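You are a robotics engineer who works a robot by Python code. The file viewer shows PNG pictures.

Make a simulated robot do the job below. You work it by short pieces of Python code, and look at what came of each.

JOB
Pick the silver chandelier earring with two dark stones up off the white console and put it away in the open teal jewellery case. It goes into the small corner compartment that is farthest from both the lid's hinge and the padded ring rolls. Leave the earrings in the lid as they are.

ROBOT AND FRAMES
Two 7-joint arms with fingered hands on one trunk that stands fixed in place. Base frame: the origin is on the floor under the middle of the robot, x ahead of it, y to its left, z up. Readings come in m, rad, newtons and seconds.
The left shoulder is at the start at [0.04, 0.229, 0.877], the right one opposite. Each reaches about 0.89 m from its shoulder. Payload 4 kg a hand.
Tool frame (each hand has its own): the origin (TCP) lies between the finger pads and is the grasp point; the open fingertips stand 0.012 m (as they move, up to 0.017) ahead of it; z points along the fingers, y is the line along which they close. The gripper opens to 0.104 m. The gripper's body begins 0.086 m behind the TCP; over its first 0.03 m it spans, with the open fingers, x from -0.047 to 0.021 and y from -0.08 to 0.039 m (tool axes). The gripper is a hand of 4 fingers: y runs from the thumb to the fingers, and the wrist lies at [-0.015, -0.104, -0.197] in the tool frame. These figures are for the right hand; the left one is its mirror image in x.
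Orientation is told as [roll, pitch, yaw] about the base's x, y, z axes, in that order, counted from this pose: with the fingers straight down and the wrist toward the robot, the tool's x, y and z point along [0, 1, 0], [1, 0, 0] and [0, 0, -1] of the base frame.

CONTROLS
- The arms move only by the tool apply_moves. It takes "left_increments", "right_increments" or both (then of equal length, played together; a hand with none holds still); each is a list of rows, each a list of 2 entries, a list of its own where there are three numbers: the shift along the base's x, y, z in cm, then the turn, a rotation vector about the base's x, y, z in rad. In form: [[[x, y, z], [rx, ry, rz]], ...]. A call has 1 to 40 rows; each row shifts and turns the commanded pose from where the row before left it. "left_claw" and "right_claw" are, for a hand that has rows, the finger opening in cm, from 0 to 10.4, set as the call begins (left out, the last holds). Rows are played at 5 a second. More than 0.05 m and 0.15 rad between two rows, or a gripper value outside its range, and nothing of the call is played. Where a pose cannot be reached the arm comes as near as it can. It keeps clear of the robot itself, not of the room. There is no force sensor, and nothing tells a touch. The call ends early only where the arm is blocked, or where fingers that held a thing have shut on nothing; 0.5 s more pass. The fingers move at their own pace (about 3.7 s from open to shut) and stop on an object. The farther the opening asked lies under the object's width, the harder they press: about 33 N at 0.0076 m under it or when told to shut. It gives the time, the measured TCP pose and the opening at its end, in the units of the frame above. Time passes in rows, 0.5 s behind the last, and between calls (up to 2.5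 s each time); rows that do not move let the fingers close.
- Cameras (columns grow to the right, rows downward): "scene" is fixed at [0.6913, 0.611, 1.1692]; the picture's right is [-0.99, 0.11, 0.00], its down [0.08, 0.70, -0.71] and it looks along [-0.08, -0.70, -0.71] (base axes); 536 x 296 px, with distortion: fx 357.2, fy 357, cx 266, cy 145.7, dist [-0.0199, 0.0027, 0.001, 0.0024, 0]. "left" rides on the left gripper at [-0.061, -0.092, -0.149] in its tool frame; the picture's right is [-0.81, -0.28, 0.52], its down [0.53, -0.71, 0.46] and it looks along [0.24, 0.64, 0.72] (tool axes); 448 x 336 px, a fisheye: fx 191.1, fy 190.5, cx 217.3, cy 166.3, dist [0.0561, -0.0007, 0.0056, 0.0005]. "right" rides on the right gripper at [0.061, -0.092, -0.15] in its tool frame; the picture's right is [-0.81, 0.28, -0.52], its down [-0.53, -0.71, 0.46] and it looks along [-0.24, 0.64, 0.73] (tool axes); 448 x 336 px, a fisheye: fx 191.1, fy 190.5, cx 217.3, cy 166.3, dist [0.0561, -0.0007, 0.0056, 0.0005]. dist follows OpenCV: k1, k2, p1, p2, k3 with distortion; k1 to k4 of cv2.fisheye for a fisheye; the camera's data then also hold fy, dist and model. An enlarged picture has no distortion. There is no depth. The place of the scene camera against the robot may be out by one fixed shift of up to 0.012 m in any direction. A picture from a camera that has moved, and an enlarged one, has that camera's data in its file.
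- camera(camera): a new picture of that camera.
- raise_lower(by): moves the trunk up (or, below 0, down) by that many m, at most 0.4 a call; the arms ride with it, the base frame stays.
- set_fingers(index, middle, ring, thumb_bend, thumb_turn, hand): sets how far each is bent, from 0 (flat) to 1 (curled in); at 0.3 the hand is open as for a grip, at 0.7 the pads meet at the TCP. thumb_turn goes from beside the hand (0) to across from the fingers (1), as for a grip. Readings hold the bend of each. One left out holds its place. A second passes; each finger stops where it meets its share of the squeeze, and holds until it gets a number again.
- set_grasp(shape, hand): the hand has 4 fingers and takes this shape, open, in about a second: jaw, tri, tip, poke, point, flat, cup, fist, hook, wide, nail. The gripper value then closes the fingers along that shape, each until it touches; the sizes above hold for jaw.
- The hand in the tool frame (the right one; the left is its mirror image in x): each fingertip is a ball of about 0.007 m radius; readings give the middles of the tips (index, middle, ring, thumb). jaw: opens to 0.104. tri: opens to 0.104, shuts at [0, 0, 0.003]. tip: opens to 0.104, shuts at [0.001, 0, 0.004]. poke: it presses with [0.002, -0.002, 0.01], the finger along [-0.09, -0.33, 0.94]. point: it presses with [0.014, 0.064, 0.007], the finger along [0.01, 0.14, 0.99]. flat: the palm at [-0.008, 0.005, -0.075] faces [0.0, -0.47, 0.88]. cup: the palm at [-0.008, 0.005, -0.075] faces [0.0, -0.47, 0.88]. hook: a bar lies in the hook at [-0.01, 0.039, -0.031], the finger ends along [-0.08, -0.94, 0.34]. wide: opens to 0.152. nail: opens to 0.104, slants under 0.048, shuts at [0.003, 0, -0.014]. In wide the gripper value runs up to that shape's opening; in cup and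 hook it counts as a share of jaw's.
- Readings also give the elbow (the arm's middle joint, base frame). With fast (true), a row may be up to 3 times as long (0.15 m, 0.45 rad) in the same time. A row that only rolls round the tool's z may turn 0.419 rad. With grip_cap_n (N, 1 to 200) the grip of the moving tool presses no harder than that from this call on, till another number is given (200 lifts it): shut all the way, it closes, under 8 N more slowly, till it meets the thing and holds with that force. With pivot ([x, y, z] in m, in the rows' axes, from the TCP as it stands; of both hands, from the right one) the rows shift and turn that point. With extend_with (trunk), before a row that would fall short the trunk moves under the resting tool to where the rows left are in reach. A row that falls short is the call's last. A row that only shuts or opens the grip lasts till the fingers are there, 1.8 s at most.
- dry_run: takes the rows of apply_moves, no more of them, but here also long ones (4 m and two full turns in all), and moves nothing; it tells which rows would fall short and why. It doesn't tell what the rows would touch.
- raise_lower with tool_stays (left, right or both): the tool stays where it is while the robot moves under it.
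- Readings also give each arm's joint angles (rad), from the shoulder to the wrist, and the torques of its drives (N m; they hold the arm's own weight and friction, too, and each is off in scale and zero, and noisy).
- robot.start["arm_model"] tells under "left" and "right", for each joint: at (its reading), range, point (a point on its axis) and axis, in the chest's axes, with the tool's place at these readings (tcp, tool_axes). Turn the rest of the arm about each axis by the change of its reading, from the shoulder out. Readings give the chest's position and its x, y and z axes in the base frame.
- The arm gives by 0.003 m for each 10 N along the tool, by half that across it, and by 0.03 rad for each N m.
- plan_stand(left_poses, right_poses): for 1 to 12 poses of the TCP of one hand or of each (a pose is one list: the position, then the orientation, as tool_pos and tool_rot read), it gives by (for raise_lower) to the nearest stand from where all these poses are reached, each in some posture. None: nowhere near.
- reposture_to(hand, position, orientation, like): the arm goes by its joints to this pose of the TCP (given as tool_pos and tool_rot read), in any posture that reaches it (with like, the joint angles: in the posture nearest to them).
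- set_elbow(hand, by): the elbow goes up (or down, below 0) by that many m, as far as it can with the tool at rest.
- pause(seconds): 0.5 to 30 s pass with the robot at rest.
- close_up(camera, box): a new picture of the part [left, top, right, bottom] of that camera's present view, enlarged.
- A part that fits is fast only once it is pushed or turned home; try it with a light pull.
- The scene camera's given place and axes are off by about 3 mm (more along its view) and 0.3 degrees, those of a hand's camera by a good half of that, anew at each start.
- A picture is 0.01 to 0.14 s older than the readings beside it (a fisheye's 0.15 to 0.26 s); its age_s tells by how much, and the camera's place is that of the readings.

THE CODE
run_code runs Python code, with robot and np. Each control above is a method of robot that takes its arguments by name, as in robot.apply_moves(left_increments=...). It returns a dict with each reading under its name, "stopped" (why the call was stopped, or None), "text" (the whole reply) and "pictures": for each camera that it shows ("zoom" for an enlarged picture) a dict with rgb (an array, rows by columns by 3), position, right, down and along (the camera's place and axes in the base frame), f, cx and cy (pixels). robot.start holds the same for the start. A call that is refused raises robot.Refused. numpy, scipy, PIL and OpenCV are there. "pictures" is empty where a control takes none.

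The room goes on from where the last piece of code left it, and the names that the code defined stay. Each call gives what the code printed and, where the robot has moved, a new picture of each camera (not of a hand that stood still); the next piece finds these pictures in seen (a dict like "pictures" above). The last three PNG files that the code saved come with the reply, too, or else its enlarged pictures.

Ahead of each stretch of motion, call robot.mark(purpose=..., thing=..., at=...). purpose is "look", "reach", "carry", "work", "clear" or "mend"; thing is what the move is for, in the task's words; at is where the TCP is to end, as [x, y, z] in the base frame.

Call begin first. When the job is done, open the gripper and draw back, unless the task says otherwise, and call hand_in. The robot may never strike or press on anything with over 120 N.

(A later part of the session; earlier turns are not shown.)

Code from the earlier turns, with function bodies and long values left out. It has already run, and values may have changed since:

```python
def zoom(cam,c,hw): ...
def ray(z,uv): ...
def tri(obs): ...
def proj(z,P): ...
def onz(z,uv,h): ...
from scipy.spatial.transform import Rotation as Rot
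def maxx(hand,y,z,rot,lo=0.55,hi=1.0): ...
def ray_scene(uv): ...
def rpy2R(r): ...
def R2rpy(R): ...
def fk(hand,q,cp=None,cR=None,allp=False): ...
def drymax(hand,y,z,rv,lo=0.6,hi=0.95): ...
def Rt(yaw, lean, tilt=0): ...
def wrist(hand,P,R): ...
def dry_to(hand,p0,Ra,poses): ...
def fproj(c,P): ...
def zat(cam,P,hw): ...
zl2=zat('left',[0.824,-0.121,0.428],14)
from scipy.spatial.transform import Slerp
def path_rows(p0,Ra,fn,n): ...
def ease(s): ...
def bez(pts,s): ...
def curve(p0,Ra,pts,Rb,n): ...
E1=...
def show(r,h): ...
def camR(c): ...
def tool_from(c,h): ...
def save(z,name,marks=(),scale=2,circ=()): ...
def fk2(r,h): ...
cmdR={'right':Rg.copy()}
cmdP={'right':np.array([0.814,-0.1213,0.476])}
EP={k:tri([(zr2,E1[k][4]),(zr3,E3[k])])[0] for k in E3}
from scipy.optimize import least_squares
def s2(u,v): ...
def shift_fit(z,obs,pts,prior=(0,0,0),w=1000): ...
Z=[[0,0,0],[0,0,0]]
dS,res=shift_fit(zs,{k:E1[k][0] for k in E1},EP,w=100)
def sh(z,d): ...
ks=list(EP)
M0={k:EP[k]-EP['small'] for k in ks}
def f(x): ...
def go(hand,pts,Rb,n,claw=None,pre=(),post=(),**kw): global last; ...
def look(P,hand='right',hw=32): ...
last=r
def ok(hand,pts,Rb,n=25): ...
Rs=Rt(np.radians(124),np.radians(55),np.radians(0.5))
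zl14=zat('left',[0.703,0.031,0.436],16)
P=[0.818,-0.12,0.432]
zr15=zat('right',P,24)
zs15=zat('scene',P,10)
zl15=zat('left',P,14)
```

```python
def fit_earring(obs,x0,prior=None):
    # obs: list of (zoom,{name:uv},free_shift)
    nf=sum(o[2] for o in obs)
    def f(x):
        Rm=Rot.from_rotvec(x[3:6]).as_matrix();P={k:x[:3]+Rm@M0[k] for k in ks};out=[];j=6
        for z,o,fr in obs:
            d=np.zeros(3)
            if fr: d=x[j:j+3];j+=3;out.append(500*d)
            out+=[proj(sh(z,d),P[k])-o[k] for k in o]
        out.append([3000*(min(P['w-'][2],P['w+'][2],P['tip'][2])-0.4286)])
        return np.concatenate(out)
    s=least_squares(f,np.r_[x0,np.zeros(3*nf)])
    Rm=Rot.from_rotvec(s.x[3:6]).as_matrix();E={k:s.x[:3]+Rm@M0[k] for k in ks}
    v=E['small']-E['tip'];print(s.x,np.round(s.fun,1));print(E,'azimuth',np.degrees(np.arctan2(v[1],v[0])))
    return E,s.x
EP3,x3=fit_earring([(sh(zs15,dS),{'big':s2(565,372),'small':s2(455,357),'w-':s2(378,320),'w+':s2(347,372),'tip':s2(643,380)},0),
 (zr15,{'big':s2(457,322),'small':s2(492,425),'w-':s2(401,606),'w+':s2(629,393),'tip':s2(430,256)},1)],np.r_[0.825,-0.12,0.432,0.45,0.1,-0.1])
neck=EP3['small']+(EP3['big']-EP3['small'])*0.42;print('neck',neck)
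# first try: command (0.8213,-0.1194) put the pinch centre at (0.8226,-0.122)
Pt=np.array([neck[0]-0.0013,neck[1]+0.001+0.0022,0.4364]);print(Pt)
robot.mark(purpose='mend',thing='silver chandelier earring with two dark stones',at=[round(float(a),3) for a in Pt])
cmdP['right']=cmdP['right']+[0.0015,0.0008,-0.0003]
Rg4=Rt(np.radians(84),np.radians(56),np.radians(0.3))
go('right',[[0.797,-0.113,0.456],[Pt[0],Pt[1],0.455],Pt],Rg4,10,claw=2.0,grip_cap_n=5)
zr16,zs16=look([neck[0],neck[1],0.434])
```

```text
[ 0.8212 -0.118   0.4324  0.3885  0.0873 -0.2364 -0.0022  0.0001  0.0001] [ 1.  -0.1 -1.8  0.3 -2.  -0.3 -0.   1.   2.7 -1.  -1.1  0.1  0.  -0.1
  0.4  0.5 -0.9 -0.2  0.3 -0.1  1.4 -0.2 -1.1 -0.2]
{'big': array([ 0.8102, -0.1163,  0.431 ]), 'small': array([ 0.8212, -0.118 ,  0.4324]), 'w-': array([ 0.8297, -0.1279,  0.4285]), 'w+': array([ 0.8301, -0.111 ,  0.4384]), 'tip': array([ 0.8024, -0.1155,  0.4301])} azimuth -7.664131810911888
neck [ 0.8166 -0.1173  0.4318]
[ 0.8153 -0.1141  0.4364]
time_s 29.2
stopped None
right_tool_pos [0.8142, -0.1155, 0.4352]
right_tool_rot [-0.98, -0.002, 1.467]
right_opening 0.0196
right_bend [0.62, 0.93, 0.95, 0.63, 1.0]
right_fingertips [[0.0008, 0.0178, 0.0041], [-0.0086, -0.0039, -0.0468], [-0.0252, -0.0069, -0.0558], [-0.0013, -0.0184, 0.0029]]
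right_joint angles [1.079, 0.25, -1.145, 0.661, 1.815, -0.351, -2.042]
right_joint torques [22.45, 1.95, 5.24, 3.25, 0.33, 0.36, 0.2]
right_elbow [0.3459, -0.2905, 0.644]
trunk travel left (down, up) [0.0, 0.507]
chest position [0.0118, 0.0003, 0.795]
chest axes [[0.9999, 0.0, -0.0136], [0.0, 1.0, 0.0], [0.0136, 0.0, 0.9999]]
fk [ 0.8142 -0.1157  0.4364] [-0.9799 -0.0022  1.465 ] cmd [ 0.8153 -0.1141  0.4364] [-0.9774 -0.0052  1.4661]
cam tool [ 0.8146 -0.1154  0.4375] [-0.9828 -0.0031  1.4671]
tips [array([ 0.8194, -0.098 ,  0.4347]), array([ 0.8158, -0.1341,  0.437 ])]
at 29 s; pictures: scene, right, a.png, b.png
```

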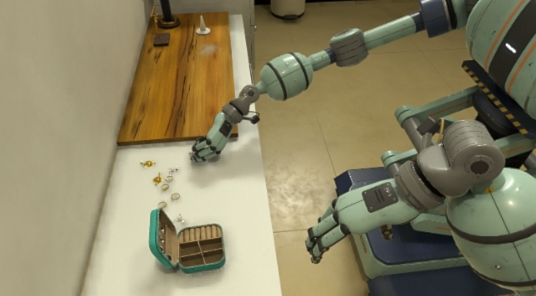

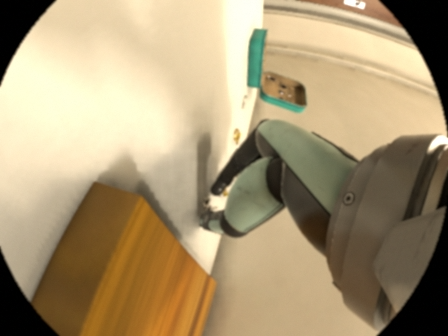

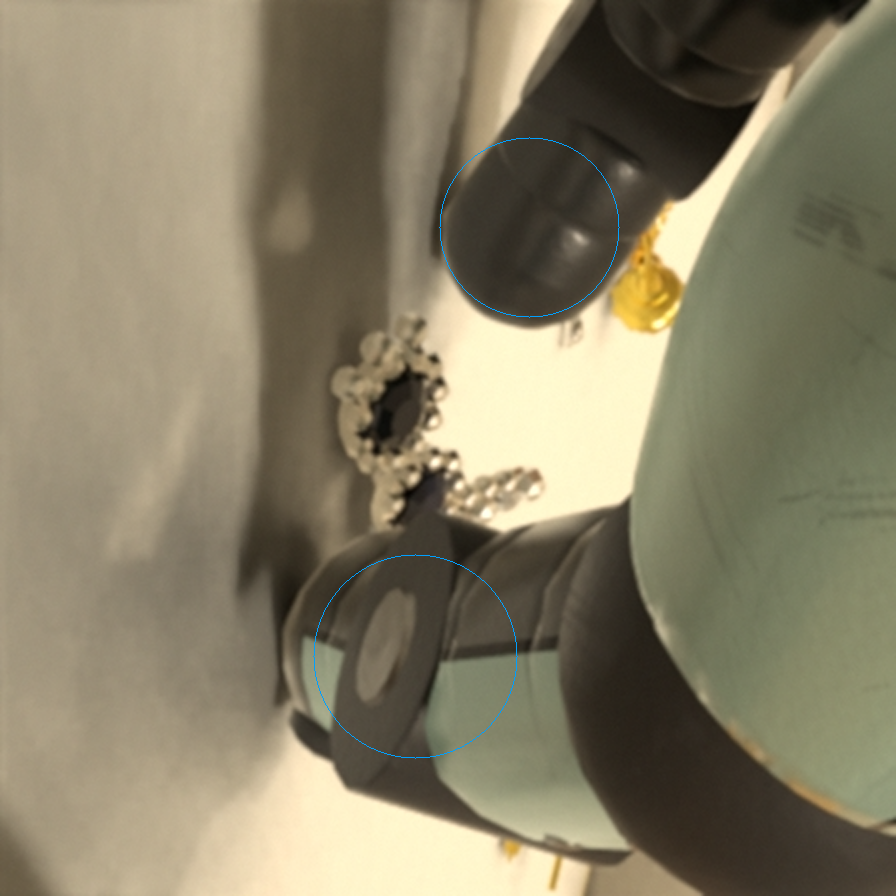

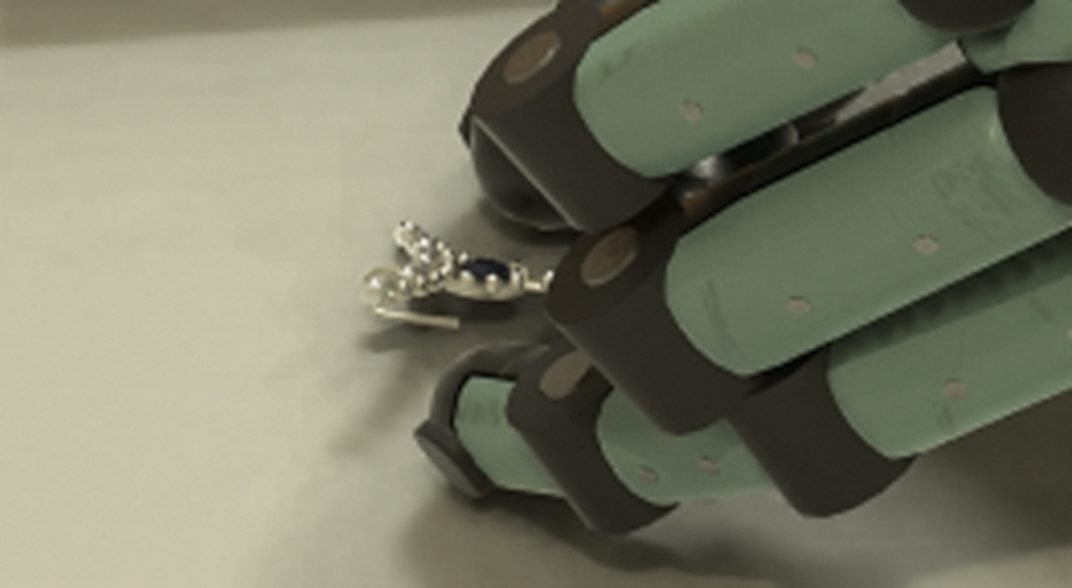

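```python
r=robot.apply_moves(right_increments=[[[-0.05,0,0],[0,0,0]]]+[Z]*5,right_claw=0,grip_cap_n=5);last=r;show(r,'right')
cmdP['right']+=[-0.0005,0,0]
zr17,zs17=look([neck[0],neck[1],0.434])
```

```text
time_s 31.6
stopped None
right_tool_pos [0.815, -0.1147, 0.4374]
right_tool_rot [-0.979, -0.006, 1.469]
right_opening 0.0001
right_bend [0.68, 0.99, 1.0, 0.7, 1.0]
right_fingertips [[0.0017, 0.0052, 0.0036], [-0.0095, -0.0032, -0.056], [-0.0252, -0.005, -0.0626], [-0.0004, -0.0039, 0.0023]]
right_joint angles [1.08, 0.248, -1.141, 0.66, 1.817, -0.354, -2.046]
right_joint torques [19.37, 2.33, 4.2, 1.87, 0.21, -0.03, 0.29]
right_elbow [0.3467, -0.2846, 0.6479]
trunk travel left (down, up) [0.0, 0.507]
chest position [0.0115, 0.0004, 0.7951]
chest axes [[0.9999, 0.0, -0.0131], [0.0, 1.0, -0.0002], [0.0131, 0.0002, 0.9999]]
cam tool [ 0.8132 -0.1144  0.4385] [-0.9812 -0.0044  1.4683]
tips [array([ 0.8158, -0.1094,  0.4351]), array([ 0.815 , -0.1185,  0.4375])]
at 32 s; pictures: scene, right, a.png, b.png
```

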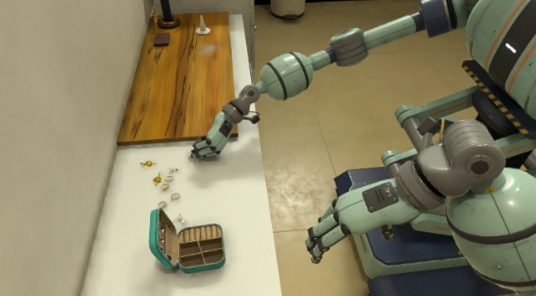

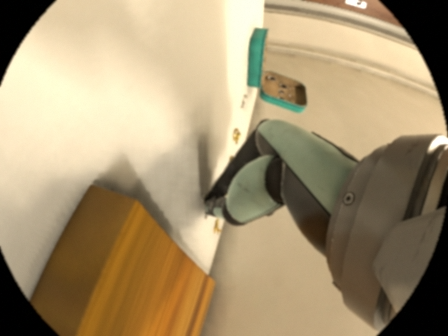

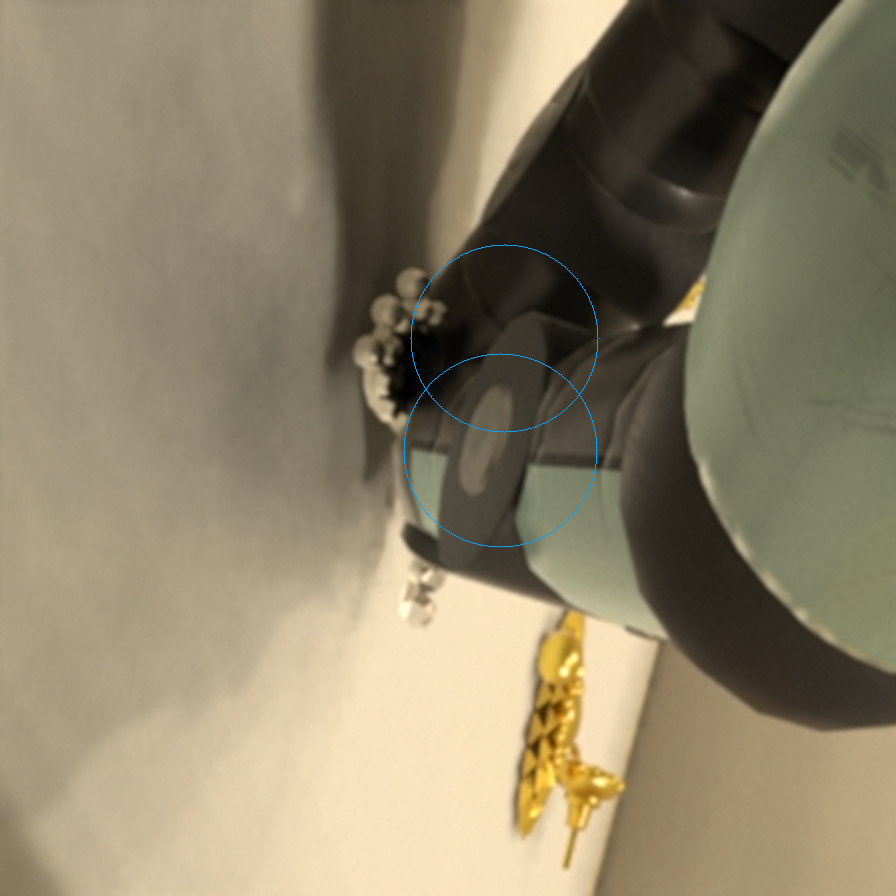

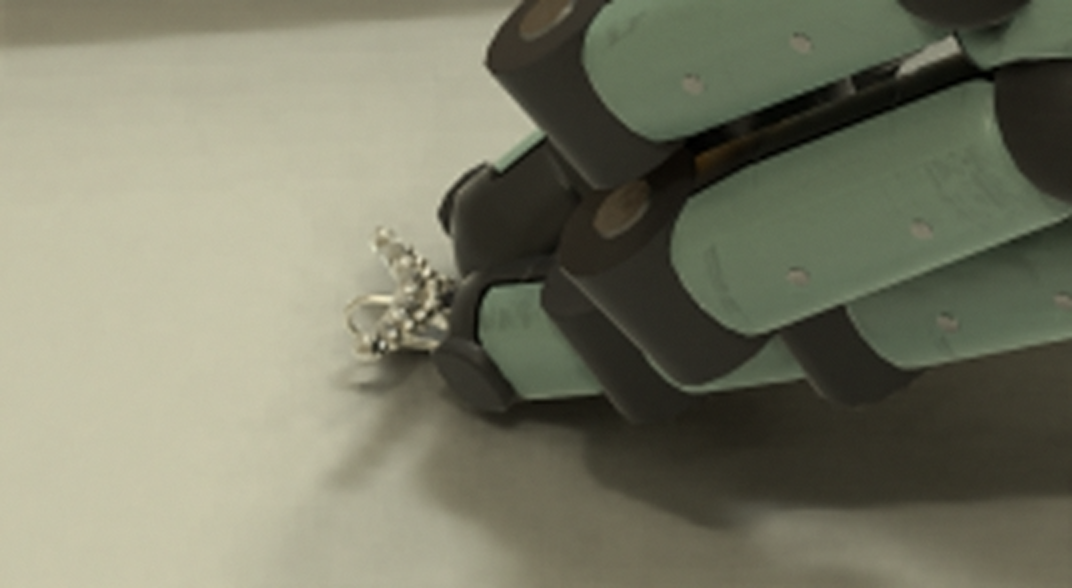

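```python
robot.mark(purpose='carry',thing='silver chandelier earring with two dark stones',at=[0.702,0.02,0.436])
Ra=Rt(np.radians(91),np.radians(56),np.radians(0.3))
go('right',[[0.790,-0.096,0.4362]],Ra,7)
zr18,zs18=look([0.795,-0.098,0.434])
```

```text
time_s 33.5
stopped None
right_tool_pos [0.7886, -0.0967, 0.4373]
right_tool_rot [-0.977, -0.005, 1.585]
right_opening 0.0001
right_bend [0.68, 0.98, 1.0, 0.7, 1.0]
right_fingertips [[0.0019, 0.0048, 0.0041], [-0.0093, -0.0035, -0.055], [-0.0252, -0.005, -0.0626], [-0.003, -0.0047, 0.0017]]
right_joint angles [1.038, 0.311, -1.126, 0.806, 1.817, -0.414, -2.077]
right_joint torques [19.84, 1.13, 5.42, 2.85, 0.44, 0.02, 0.19]
right_elbow [0.3356, -0.311, 0.6371]
trunk travel left (down, up) [0.0, 0.507]
chest position [0.0117, 0.0003, 0.795]
chest axes [[0.9999, 0.0, -0.0134], [0.0, 1.0, 0.0], [0.0134, 0.0, 0.9999]]
fk [ 0.7885 -0.0966  0.4371] [-0.9774 -0.007   1.5839] cmd [ 0.79   -0.096   0.4362] [-0.9774 -0.0052  1.5882]
cam tool [ 0.7872 -0.0963  0.4384] [-0.9802 -0.0069  1.5853]
tips [array([ 0.7895, -0.0915,  0.4345]), array([ 0.7904, -0.101 ,  0.4399])]
at 34 s; pictures: scene, right, a.png, b.png
```

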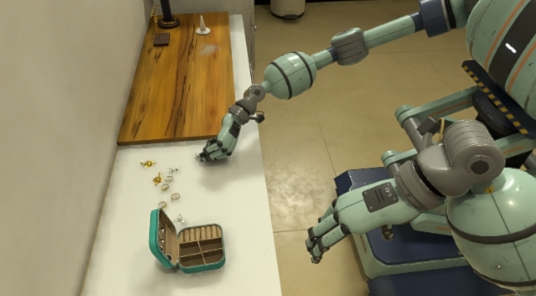

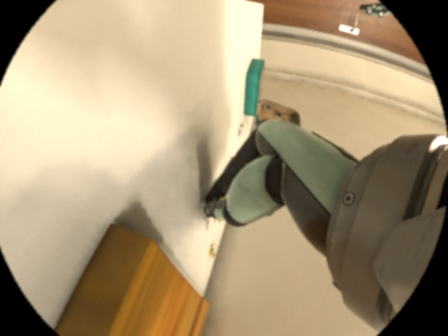

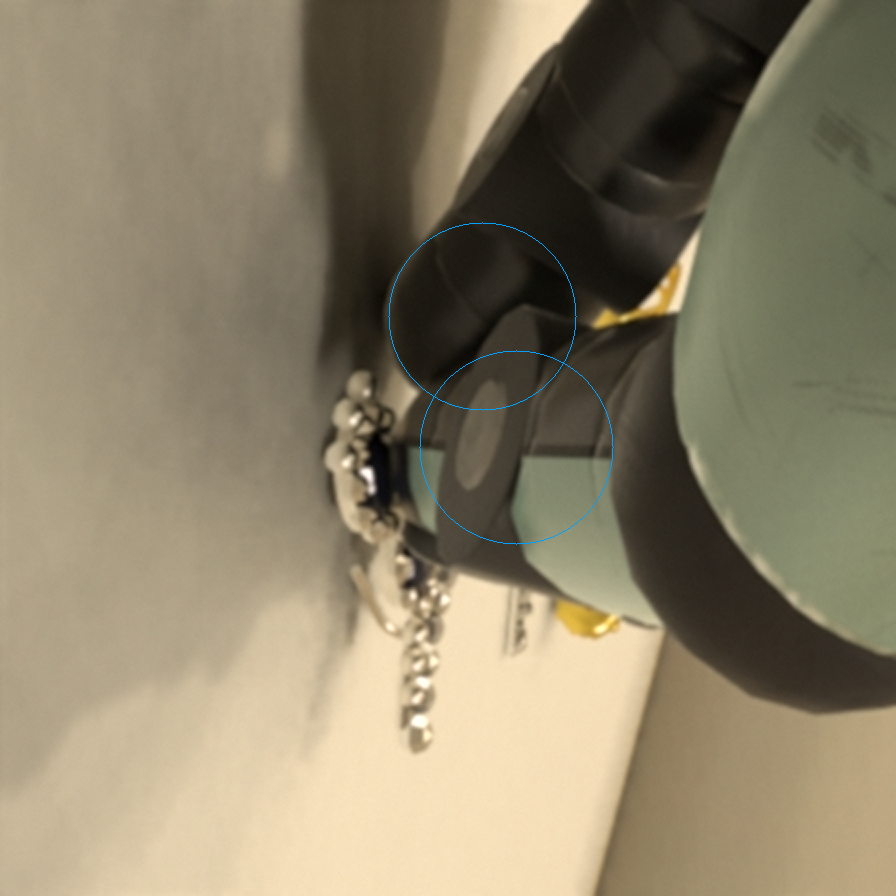

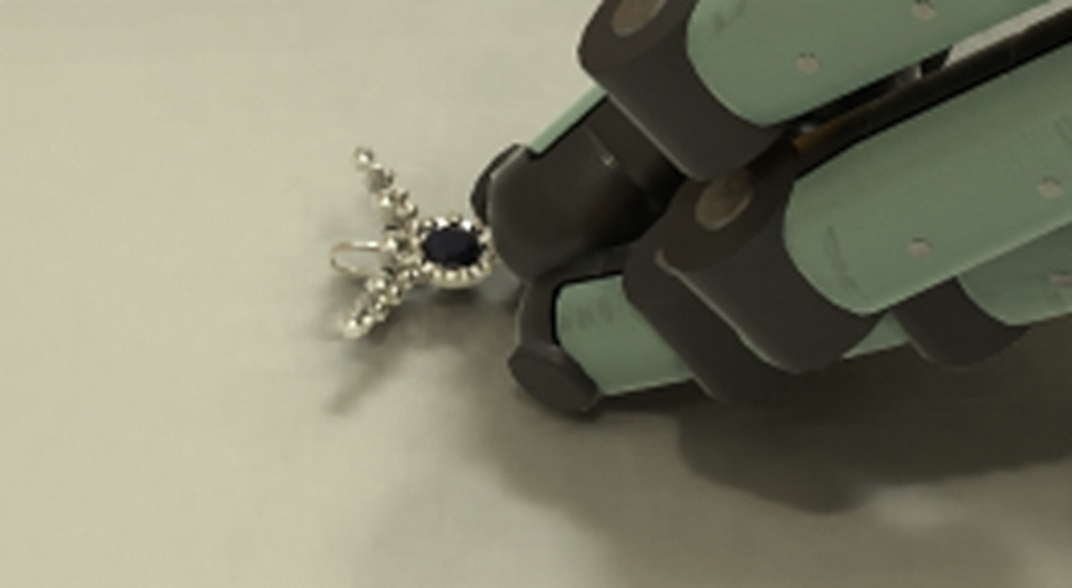

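```python
EP4,x4=fit_earring([(sh(zs18,dS),{'small':s2(451,247),'w-':s2(362,157),'w+':s2(352,325)},0),
 (zr18,{'big':s2(376,478),'small':s2(412,570),'w-':s2(418,735),'tip':s2(346,414)},1)],np.r_[0.803,-0.102,0.432,0,0,-0.1])
Rb=Rt(np.radians(99),np.radians(56),np.radians(0.8))
go('right',[[0.765,-0.076,0.436]],Rb,7)
zr19,zs19=look([0.772,-0.08,0.434])
```

```text
[ 0.8039 -0.1031  0.4324 -0.2865 -0.0156 -0.2598 -0.005  -0.0007  0.0011] [-0.6  1.2 -0.4 -0.1  0.7 -1.1 -2.5 -0.4  0.5 -1.3 -0.6 -0.4 -4.1  0.4
  3.5  1.2  1.  -0.1]
{'big': array([ 0.7929, -0.1026,  0.4299]), 'small': array([ 0.8039, -0.1031,  0.4324]), 'w-': array([ 0.8122, -0.1132,  0.4357]), 'w+': array([ 0.8128, -0.0939,  0.4328]), 'tip': array([ 0.7851, -0.1025,  0.4286])} azimuth -1.7808230100512448
time_s 35.4
stopped None
right_tool_pos [0.7648, -0.0768, 0.4377]
right_tool_rot [-0.983, -0.01, 1.721]
right_opening 0.0007
right_bend [0.7, 0.97, 0.99, 0.69, 1.0]
right_fingertips [[0.0027, 0.0042, 0.0041], [-0.0086, -0.004, -0.0539], [-0.0243, -0.0058, -0.0614], [-0.0023, -0.006, 0.0018]]
right_joint angles [0.998, 0.333, -1.068, 0.878, 1.861, -0.522, -2.201]
right_joint torques [17.86, 0.91, 4.59, 3.55, 0.36, -0.29, 0.37]
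right_elbow [0.3297, -0.3146, 0.6279]
trunk travel left (down, up) [0.0, 0.507]
chest position [0.0116, 0.0003, 0.7951]
chest axes [[0.9999, 0.0, -0.0132], [0.0, 1.0, -0.0001], [0.0132, 0.0001, 0.9999]]
fk [ 0.7641 -0.0764  0.4383] [-0.98   -0.0117  1.7226] cmd [ 0.765 -0.076  0.436] [-0.9774 -0.014   1.7279]
cam tool [ 0.7641 -0.0781  0.4391] [-0.9808 -0.0127  1.7208]
tips [array([ 0.7654, -0.0736,  0.4346]), array([ 0.7678, -0.0836,  0.4399])]
at 35 s; pictures: scene, right, a.png, b.png
```

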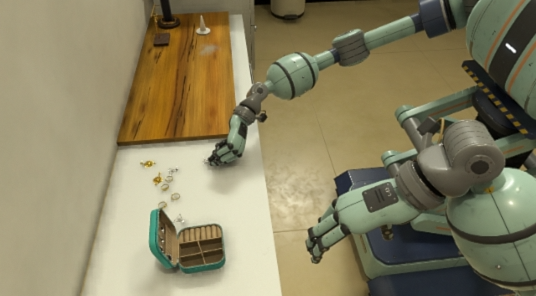

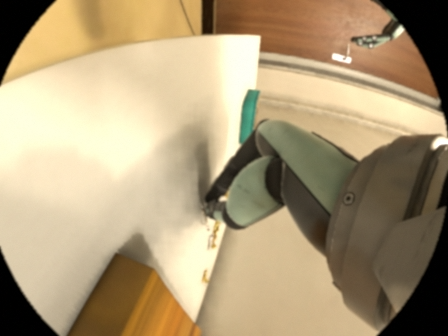

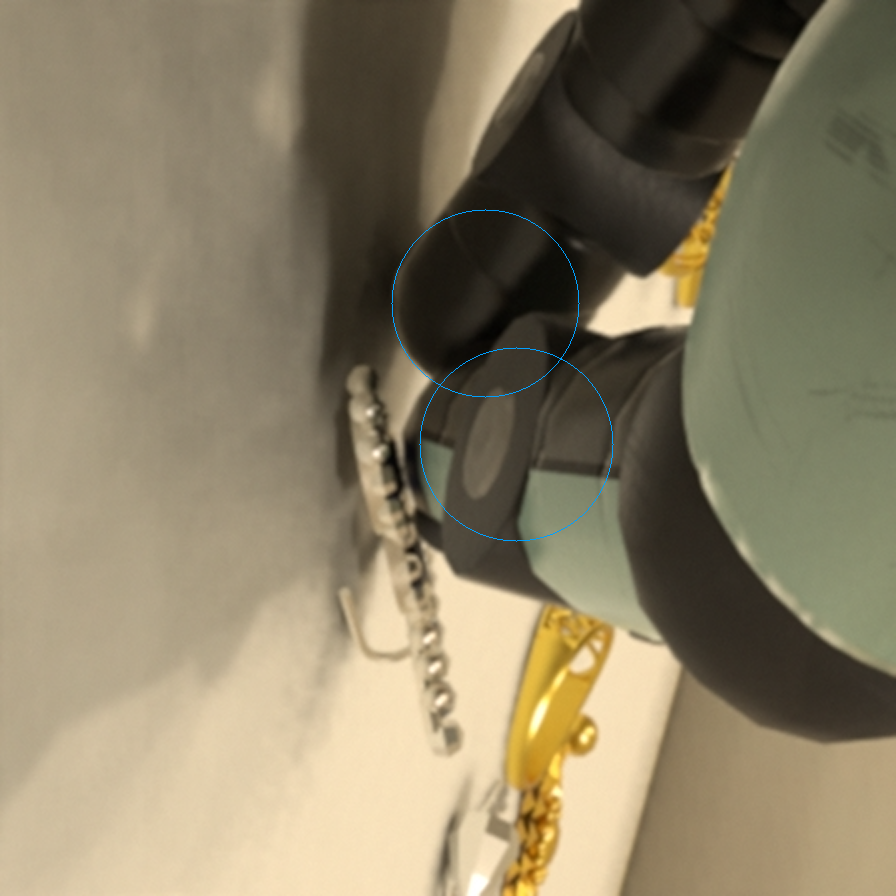

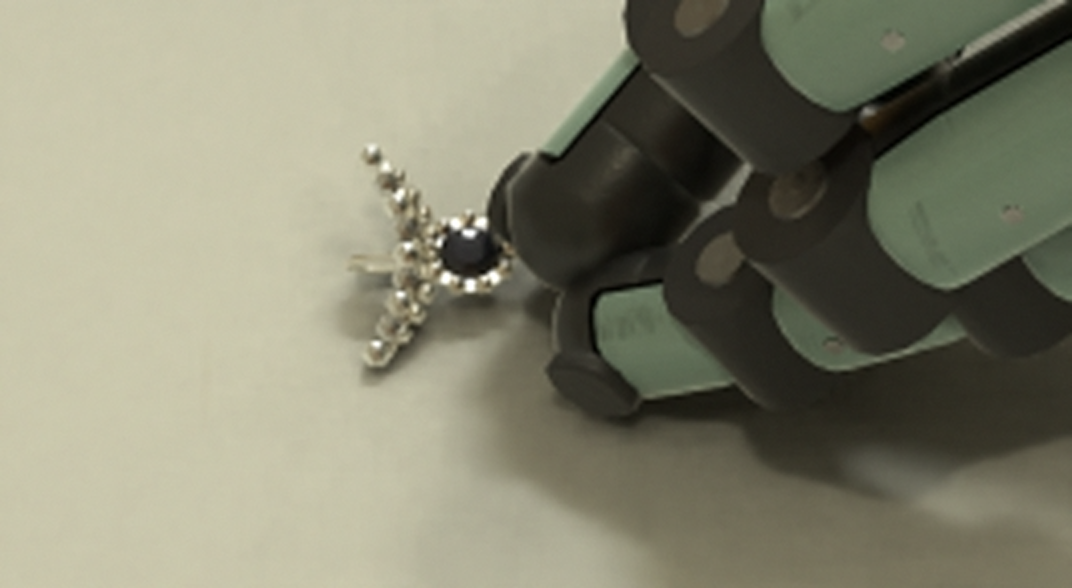

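```python
robot.mark(purpose='carry',thing='silver chandelier earring with two dark stones',at=[0.684,-0.042,0.437])
Rc=Rt(np.radians(131),np.radians(56),np.radians(0.8))
go('right',[[0.738,-0.046,0.4366],[0.684,-0.042,0.4367]],Rc,14)
zr20,zs20=look([0.693,-0.044,0.434])
```

```text
time_s 38.7
stopped None
right_tool_pos [0.6845, -0.0423, 0.439]
right_tool_rot [-0.98, -0.014, 2.287]
right_opening 0.0007
right_bend [0.7, 0.97, 0.99, 0.68, 1.0]
right_fingertips [[0.0043, 0.0039, 0.0042], [-0.0086, -0.004, -0.0539], [-0.0243, -0.0058, -0.0614], [-0.0021, -0.0068, 0.0009]]
right_joint angles [0.991, 0.318, -0.981, 0.806, 2.051, -1.082, -2.663]
right_joint torques [18.36, 1.96, 4.73, 4.18, 0.56, -0.19, 0.32]
right_elbow [0.3281, -0.3102, 0.6238]
trunk travel left (down, up) [0.0, 0.507]
chest position [0.0117, 0.0004, 0.7953]
chest axes [[0.9999, 0.0, -0.0134], [0.0, 1.0, -0.0001], [0.0134, 0.0001, 0.9999]]
fk [ 0.6829 -0.0421  0.4391] [-0.98   -0.0149  2.2872] cmd [ 0.684  -0.042   0.4367] [-0.9774 -0.014   2.2864]
cam tool [ 0.6823 -0.0442  0.4385] [-0.9797 -0.013   2.2884]
tips [array([ 0.6805, -0.0405,  0.4326]), array([ 0.6882, -0.0481,  0.4396])]
at 39 s; pictures: scene, right, a.png, b.png
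```

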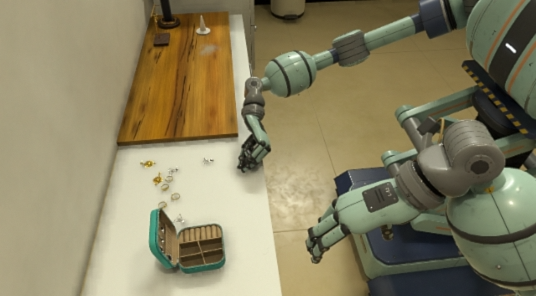

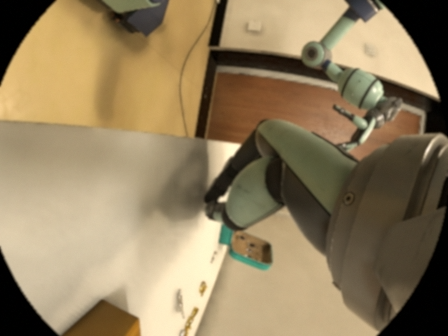

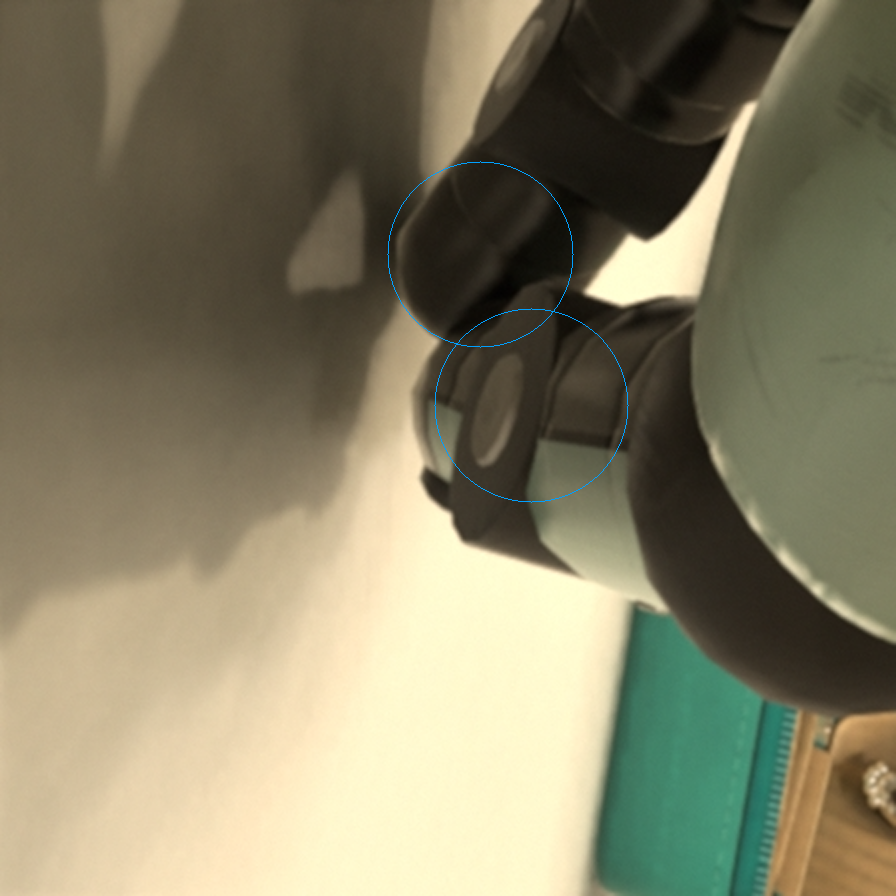

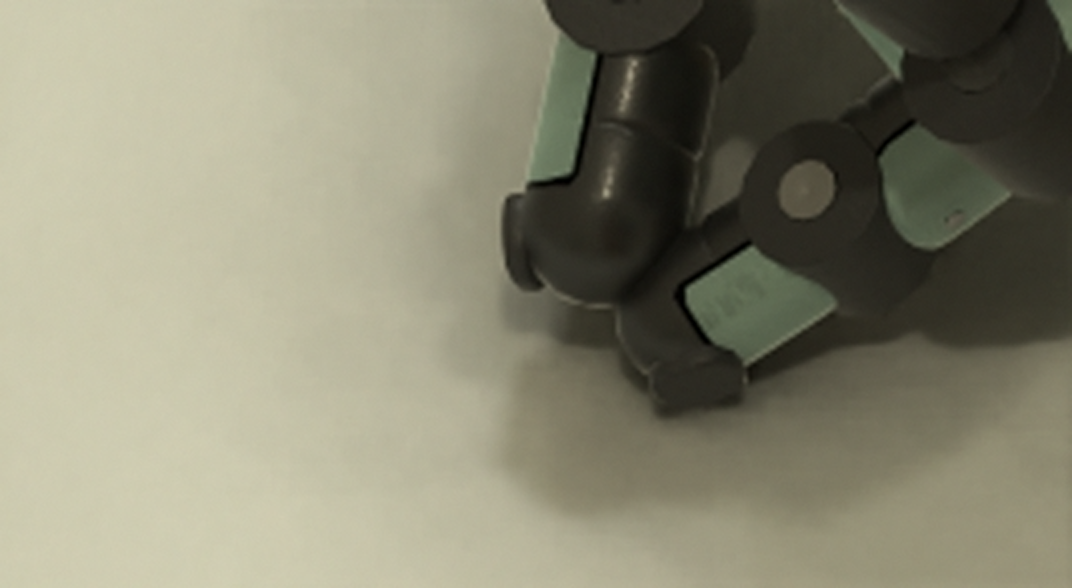

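```python
P=[0.772,-0.083,0.432]
zr21=zat('right',P,24);zs21=zat('scene',np.array(P)+[0.005,0.006,-0.003],10);zl21=zat('left',P,12)
for z,n in ((zr21,'a.png'),(zs21,'b.png'),(zl21,'c.png')): save(z,n)
```

```text
at 39 s; pictures: a.png, b.png, c.png
```

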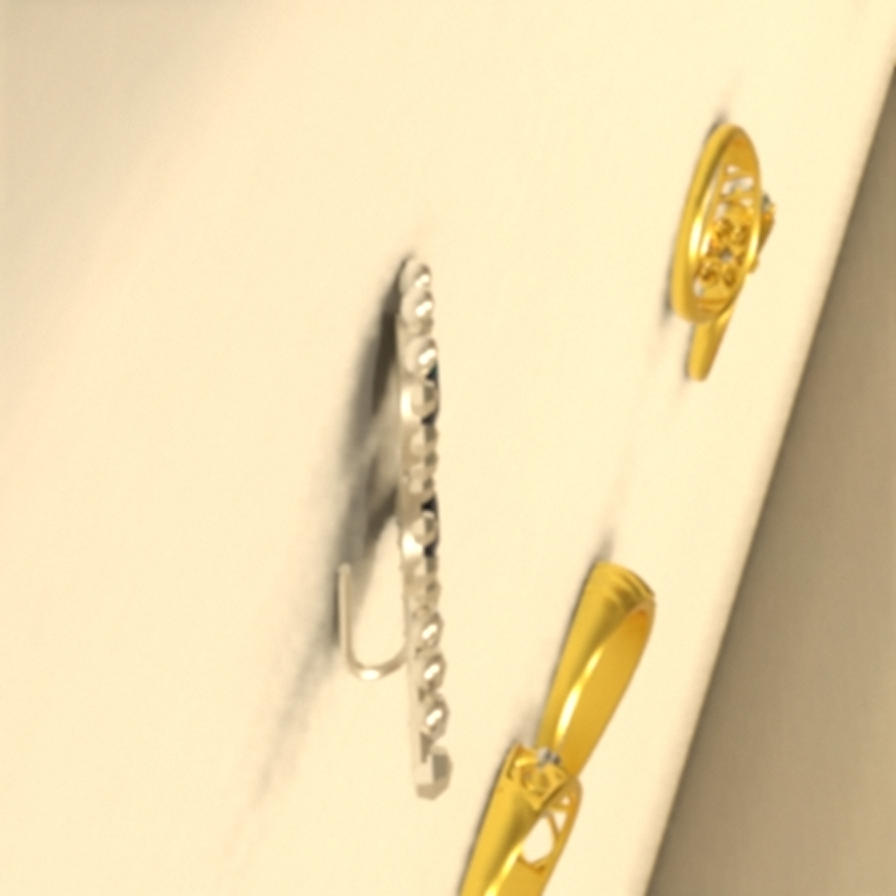

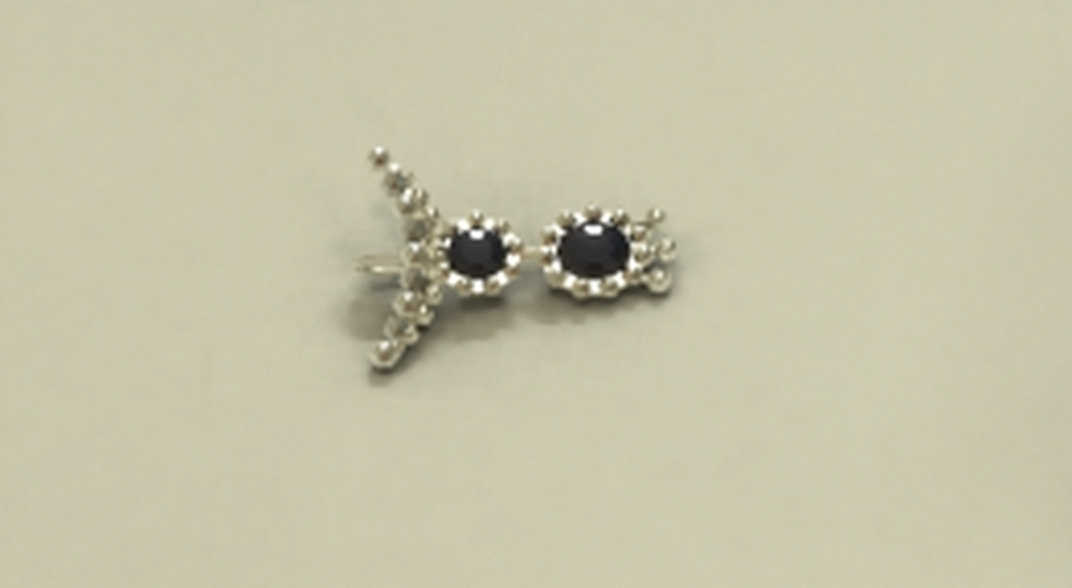

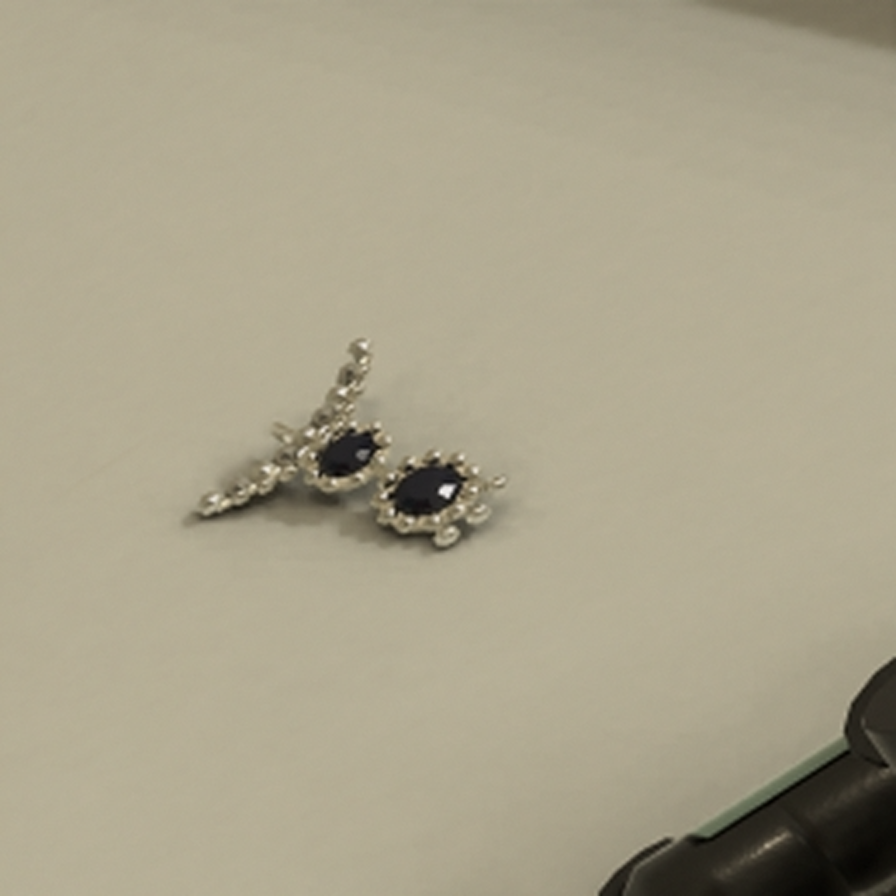

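```python
dL,res=shift_fit(zl2,{k:E1[k][3] for k in E1},EP,w=1000);print('left shift',dL)
EP5,x5=fit_earring([(sh(zs21,dS),{'big':s2(594,251),'small':s2(478,253),'w-':s2(379,156),'w+':s2(385,353),'tip':s2(665,251)},0),
 (sh(zl21,dL),{'big':s2(428,489),'small':s2(348,453),'w-':s2(360,348),'w+':s2(208,504),'tip':s2(479,515)},1),
 (zr21,{'big':s2(433,395),'small':s2(433,525),'w-':s2(432,775)},1)],np.r_[0.778,-0.08,0.432,-0.6,0,-0.1])
ax=EP5['small']-EP5['tip'];az=np.arctan2(ax[1],ax[0]);eu=np.array([np.cos(az),np.sin(az),0]);ev=np.array([-np.sin(az),np.cos(az),0])
S0=EP5['small']-0.005*eu-0.020*ev;S0[2]=0.4358;print('pusher start',S0)
PIN=np.array([0.0008,0,0.0033])
for yaw in (0,8):
  for lean in (0,10,20,30):
    for tilt in (0,3):
        R=Rt(np.radians(yaw),np.radians(lean),np.radians(tilt))
        lo,hi=-0.03,0.04
        for i in range(6):
            m=(lo+hi)/2;Pt=S0-R@PIN+[m,0,0]
            if ok('right',[[0.684,-0.045,0.48],[0.76,-0.11,0.49],Pt],R,26)=='ok': lo=m
            else: hi=m
        print(yaw,lean,tilt,round(lo*1000))
```

```text
left shift [-0.0027  0.001   0.0004]
[ 0.7789 -0.0848  0.4317 -0.5927  0.0395 -0.2273 -0.0004 -0.0004 -0.0001
 -0.0062 -0.0034  0.0018] [-1.   0.8 -2.2  0.6 -2.3  0.7  0.4 -0.5  4.9 -1.4 -0.2 -0.2 -0.  -2.
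  1.1 -1.7  0.7  0.5 -0.5  1.3 -1.   1.9 -0.3 -3.1 -1.7  0.9 -0.2 -2.2
 -0.4  0.2  0.6  1.7 -0.1]
{'big': array([ 0.7677, -0.0851,  0.4303]), 'small': array([ 0.7789, -0.0848,  0.4317]), 'w-': array([ 0.7878, -0.0935,  0.437 ]), 'w+': array([ 0.7875, -0.0759,  0.4286]), 'tip': array([ 0.7599, -0.0854,  0.4297])} azimuth 1.7506959547230099
pusher start [ 0.7745 -0.1049  0.4358]
0 0 0 15
0 0 3 25
0 10 0 9
0 10 3 18
0 20 0 0
0 20 3 8
0 30 0 -10
0 30 3 -6
8 0 0 14
8 0 3 22
8 10 0 14
8 10 3 22
8 20 0 9
8 20 3 18
8 30 0 3
8 30 3 10
at 39 s; pictures: scene
```

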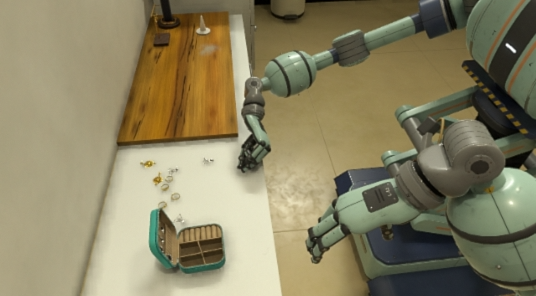

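```python
Rp=Rt(np.radians(6),np.radians(2),np.radians(2));Pt=S0-Rp@PIN
robot.mark(purpose='mend',thing='silver chandelier earring with two dark stones',at=[round(float(a),3) for a in Pt])
sl=Slerp([0,1],Rot.from_matrix([cmdR['right'],Rp]));print(Rot.from_matrix(Rp@cmdR['right'].T).magnitude())
pts=[[0.684,-0.045,0.475],[0.74,-0.11,0.48],[Pt[0],Pt[1]-0.004,0.465],Pt]
cmdP['right']=cmdP['right']+[0,0,0.006]
go('right',pts,Rp,25,claw=0.4,pre=[[[0,0,0.6],[0,0,0]]])
zr22,zs22=look([0.775,-0.097,0.434])
zl22=zat('left',[0.775,-0.097,0.436],12);save(zl22,'c.png')
```

```text
2.27197467452986
time_s 44.8
stopped None
right_tool_pos [0.7739, -0.1063, 0.4397]
right_tool_rot [-0.039, -0.023, 0.109]
right_opening 0.005
right_bend [0.68, 0.93, 0.95, 0.68, 1.0]
right_fingertips [[0.0008, 0.0087, 0.004], [-0.0095, -0.0039, -0.0469], [-0.0247, -0.0069, -0.0556], [0.0004, -0.01, 0.0034]]
right_joint angles [1.274, 0.147, -1.386, 0.654, 0.902, -0.822, 0.553]
right_joint torques [23.61, 0.03, 5.46, 1.58, 0.04, 0.39, 0.19]
right_elbow [0.3714, -0.2499, 0.6998]
trunk travel left (down, up) [0.0, 0.507]
chest position [0.0103, 0.0002, 0.7946]
chest axes [[0.9999, 0.0, -0.0136], [0.0, 1.0, 0.0], [0.0136, 0.0, 0.9999]]
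fk [ 0.7729 -0.1066  0.4406] [-0.039  -0.0264  0.1095] cmd [ 0.7744 -0.1056  0.4391] [-0.0349 -0.0349  0.1047]
cam tool [ 0.774  -0.1055  0.4404] [-0.0397 -0.0255  0.1092]
tips [array([ 0.7827, -0.1039,  0.4366]), array([ 0.7642, -0.1063,  0.4367])]
at 45 s; pictures: scene, right, a.png, b.png, c.png
```

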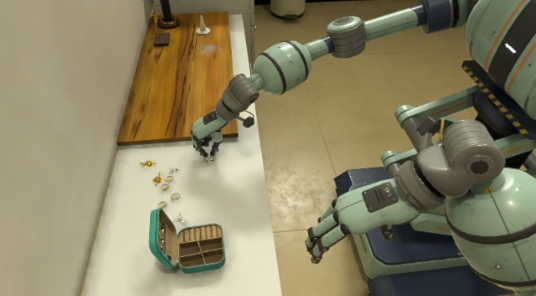

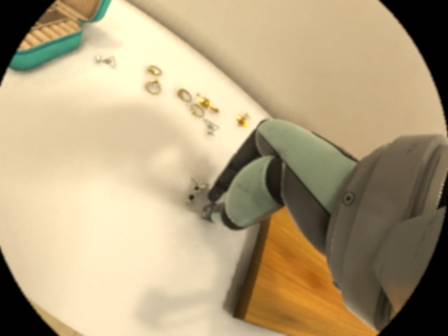

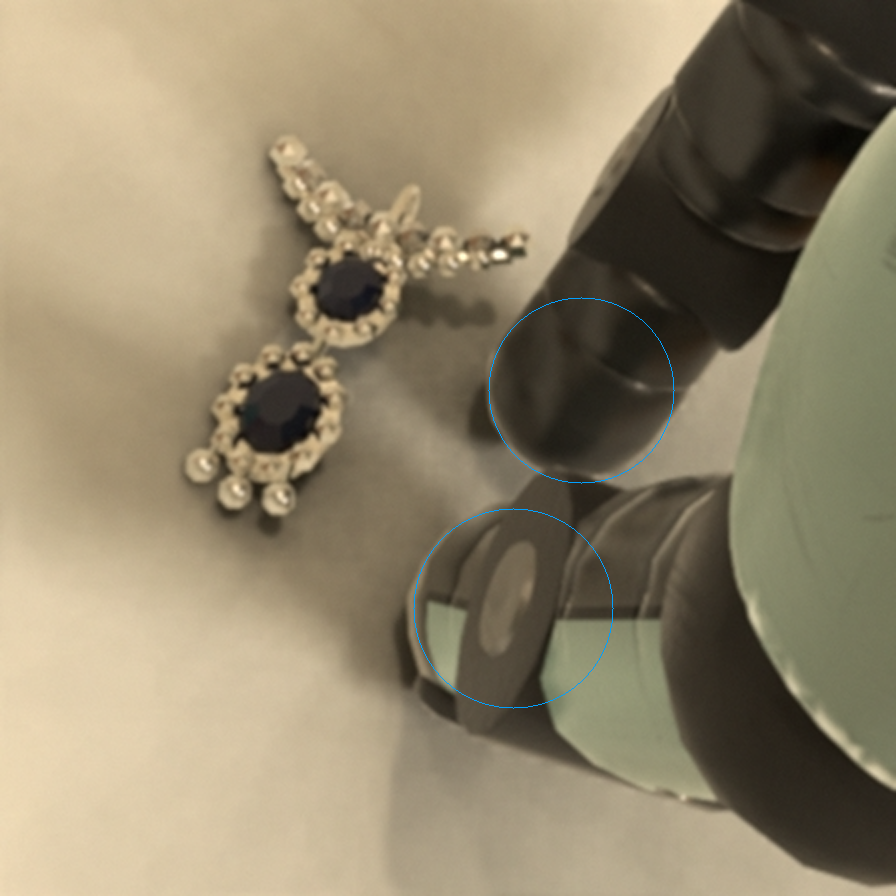

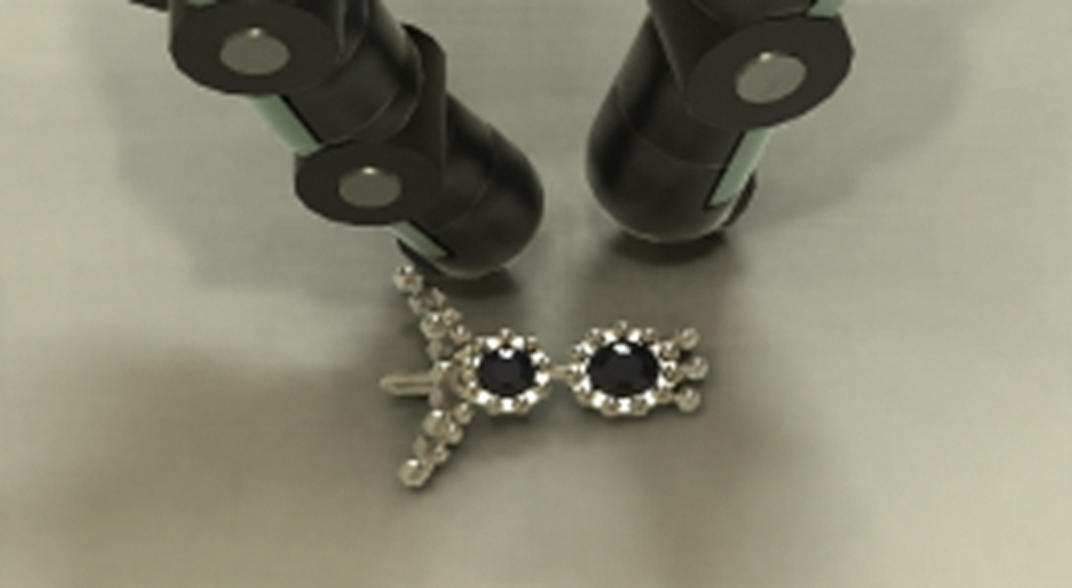

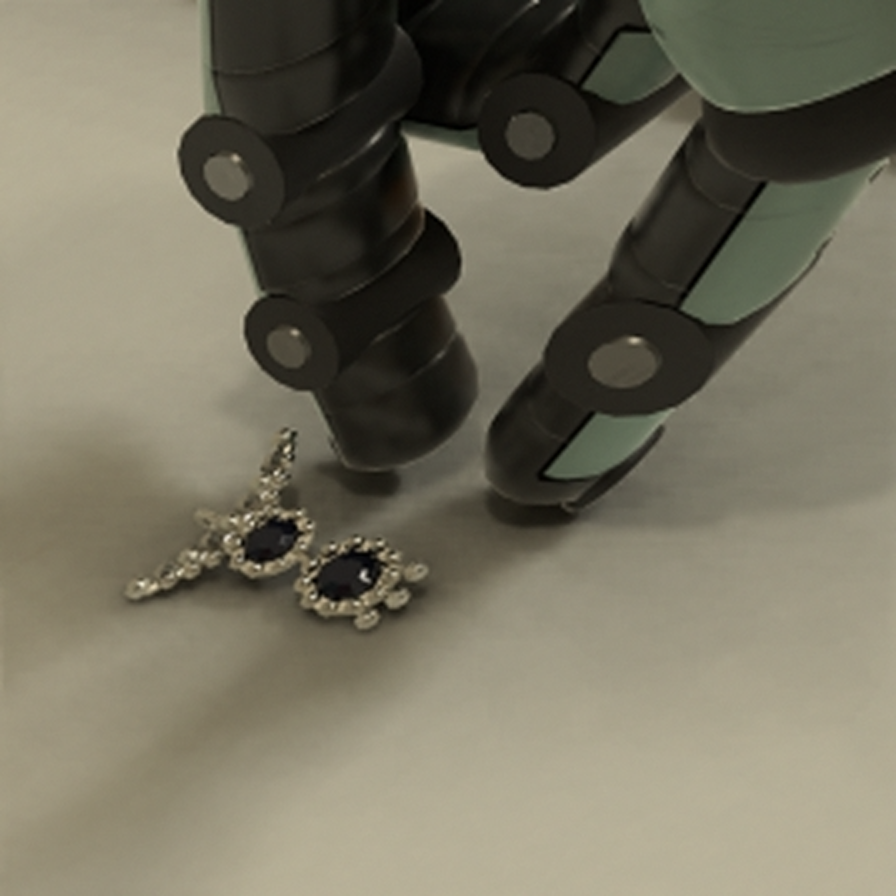

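```python
LEN=0.11
ss=np.linspace(0,LEN,221);hd=np.radians(98+np.clip((ss-0.010)/(LEN-0.010),0,1)*54)
XY=np.vstack([[0,0],np.cumsum(np.c_[np.cos(hd),np.sin(hd)][:-1]*(ss[1]-ss[0]),0)])
def push_pose(s):
    xy=[np.interp(s,ss,XY[:,i]) for i in (0,1)];h=np.interp(s,ss,hd)
    R=Rt(h-np.radians(92),np.radians(2+13*s/LEN),np.radians(2-1.5*min(1,s/0.01)))
    return S0+[xy[0],xy[1],-0.0007*min(1,s/0.006)]-R@PIN,R
print(push_pose(LEN)[0])
robot.mark(purpose='carry',thing='silver chandelier earring with two dark stones',at=[round(float(a),3) for a in push_pose(LEN)[0]])
print(robot.dry_run(right_increments=path_rows(cmdP['right'],cmdR['right'],lambda t:push_pose(LEN*t),20))['text'])
def push(sa,sb,n):
    global last
    rows=path_rows(cmdP['right'],cmdR['right'],lambda t:push_pose(sa+(sb-sa)*(0.5*t+0.5*ease(t))),n)
    assert 'every' in robot.dry_run(right_increments=rows)['text']
    last=robot.apply_moves(right_increments=rows);show(last,'right');cmdP['right'],cmdR['right']=push_pose(sb);print(cmdP['right'])
push(0,0.045,10)
c=cmdP['right']+cmdR['right']@[0.01,0,0.005]
zr23,zs23=look(c);zl23=zat('left',c,12);save(zl23,'c.png')
```

```text
[ 0.7179 -0.016   0.4385]
every row is in reach
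right fingertips at the last pose, as now bent (base frame): [[0.723, -0.009, 0.435], [0.713, -0.018, 0.487], [0.723, -0.027, 0.5], [0.714, -0.025, 0.436]]
time_s 47.3
stopped None
right_tool_pos [0.7629, -0.0624, 0.4396]
right_tool_rot [-0.128, 0.003, 0.437]
right_opening 0.006
right_bend [0.68, 0.93, 0.95, 0.68, 1.0]
right_fingertips [[0.0008, 0.0087, 0.004], [-0.0095, -0.0039, -0.0469], [-0.0247, -0.0069, -0.0556], [-0.0001, -0.0085, 0.0027]]
right_joint angles [1.267, 0.082, -1.347, 0.616, 1.011, -0.799, 0.147]
right_joint torques [22.14, -0.35, 4.77, 1.7, 0.18, 0.05, 0.22]
right_elbow [0.3738, -0.2278, 0.7015]
trunk travel left (down, up) [0.0, 0.507]
chest position [0.0101, 0.0002, 0.7946]
chest axes [[0.9999, 0.0, -0.0134], [0.0, 1.0, 0.0], [0.0134, 0.0, 0.9999]]
[ 0.7628 -0.0621  0.4385]
cam tool [ 0.7617 -0.0614  0.4404] [-0.1288  0.0022  0.4351]
tips [array([ 0.7695, -0.0574,  0.4364]), array([ 0.7542, -0.0653,  0.4378])]
at 47 s; pictures: scene, right, a.png, b.png, c.png
```

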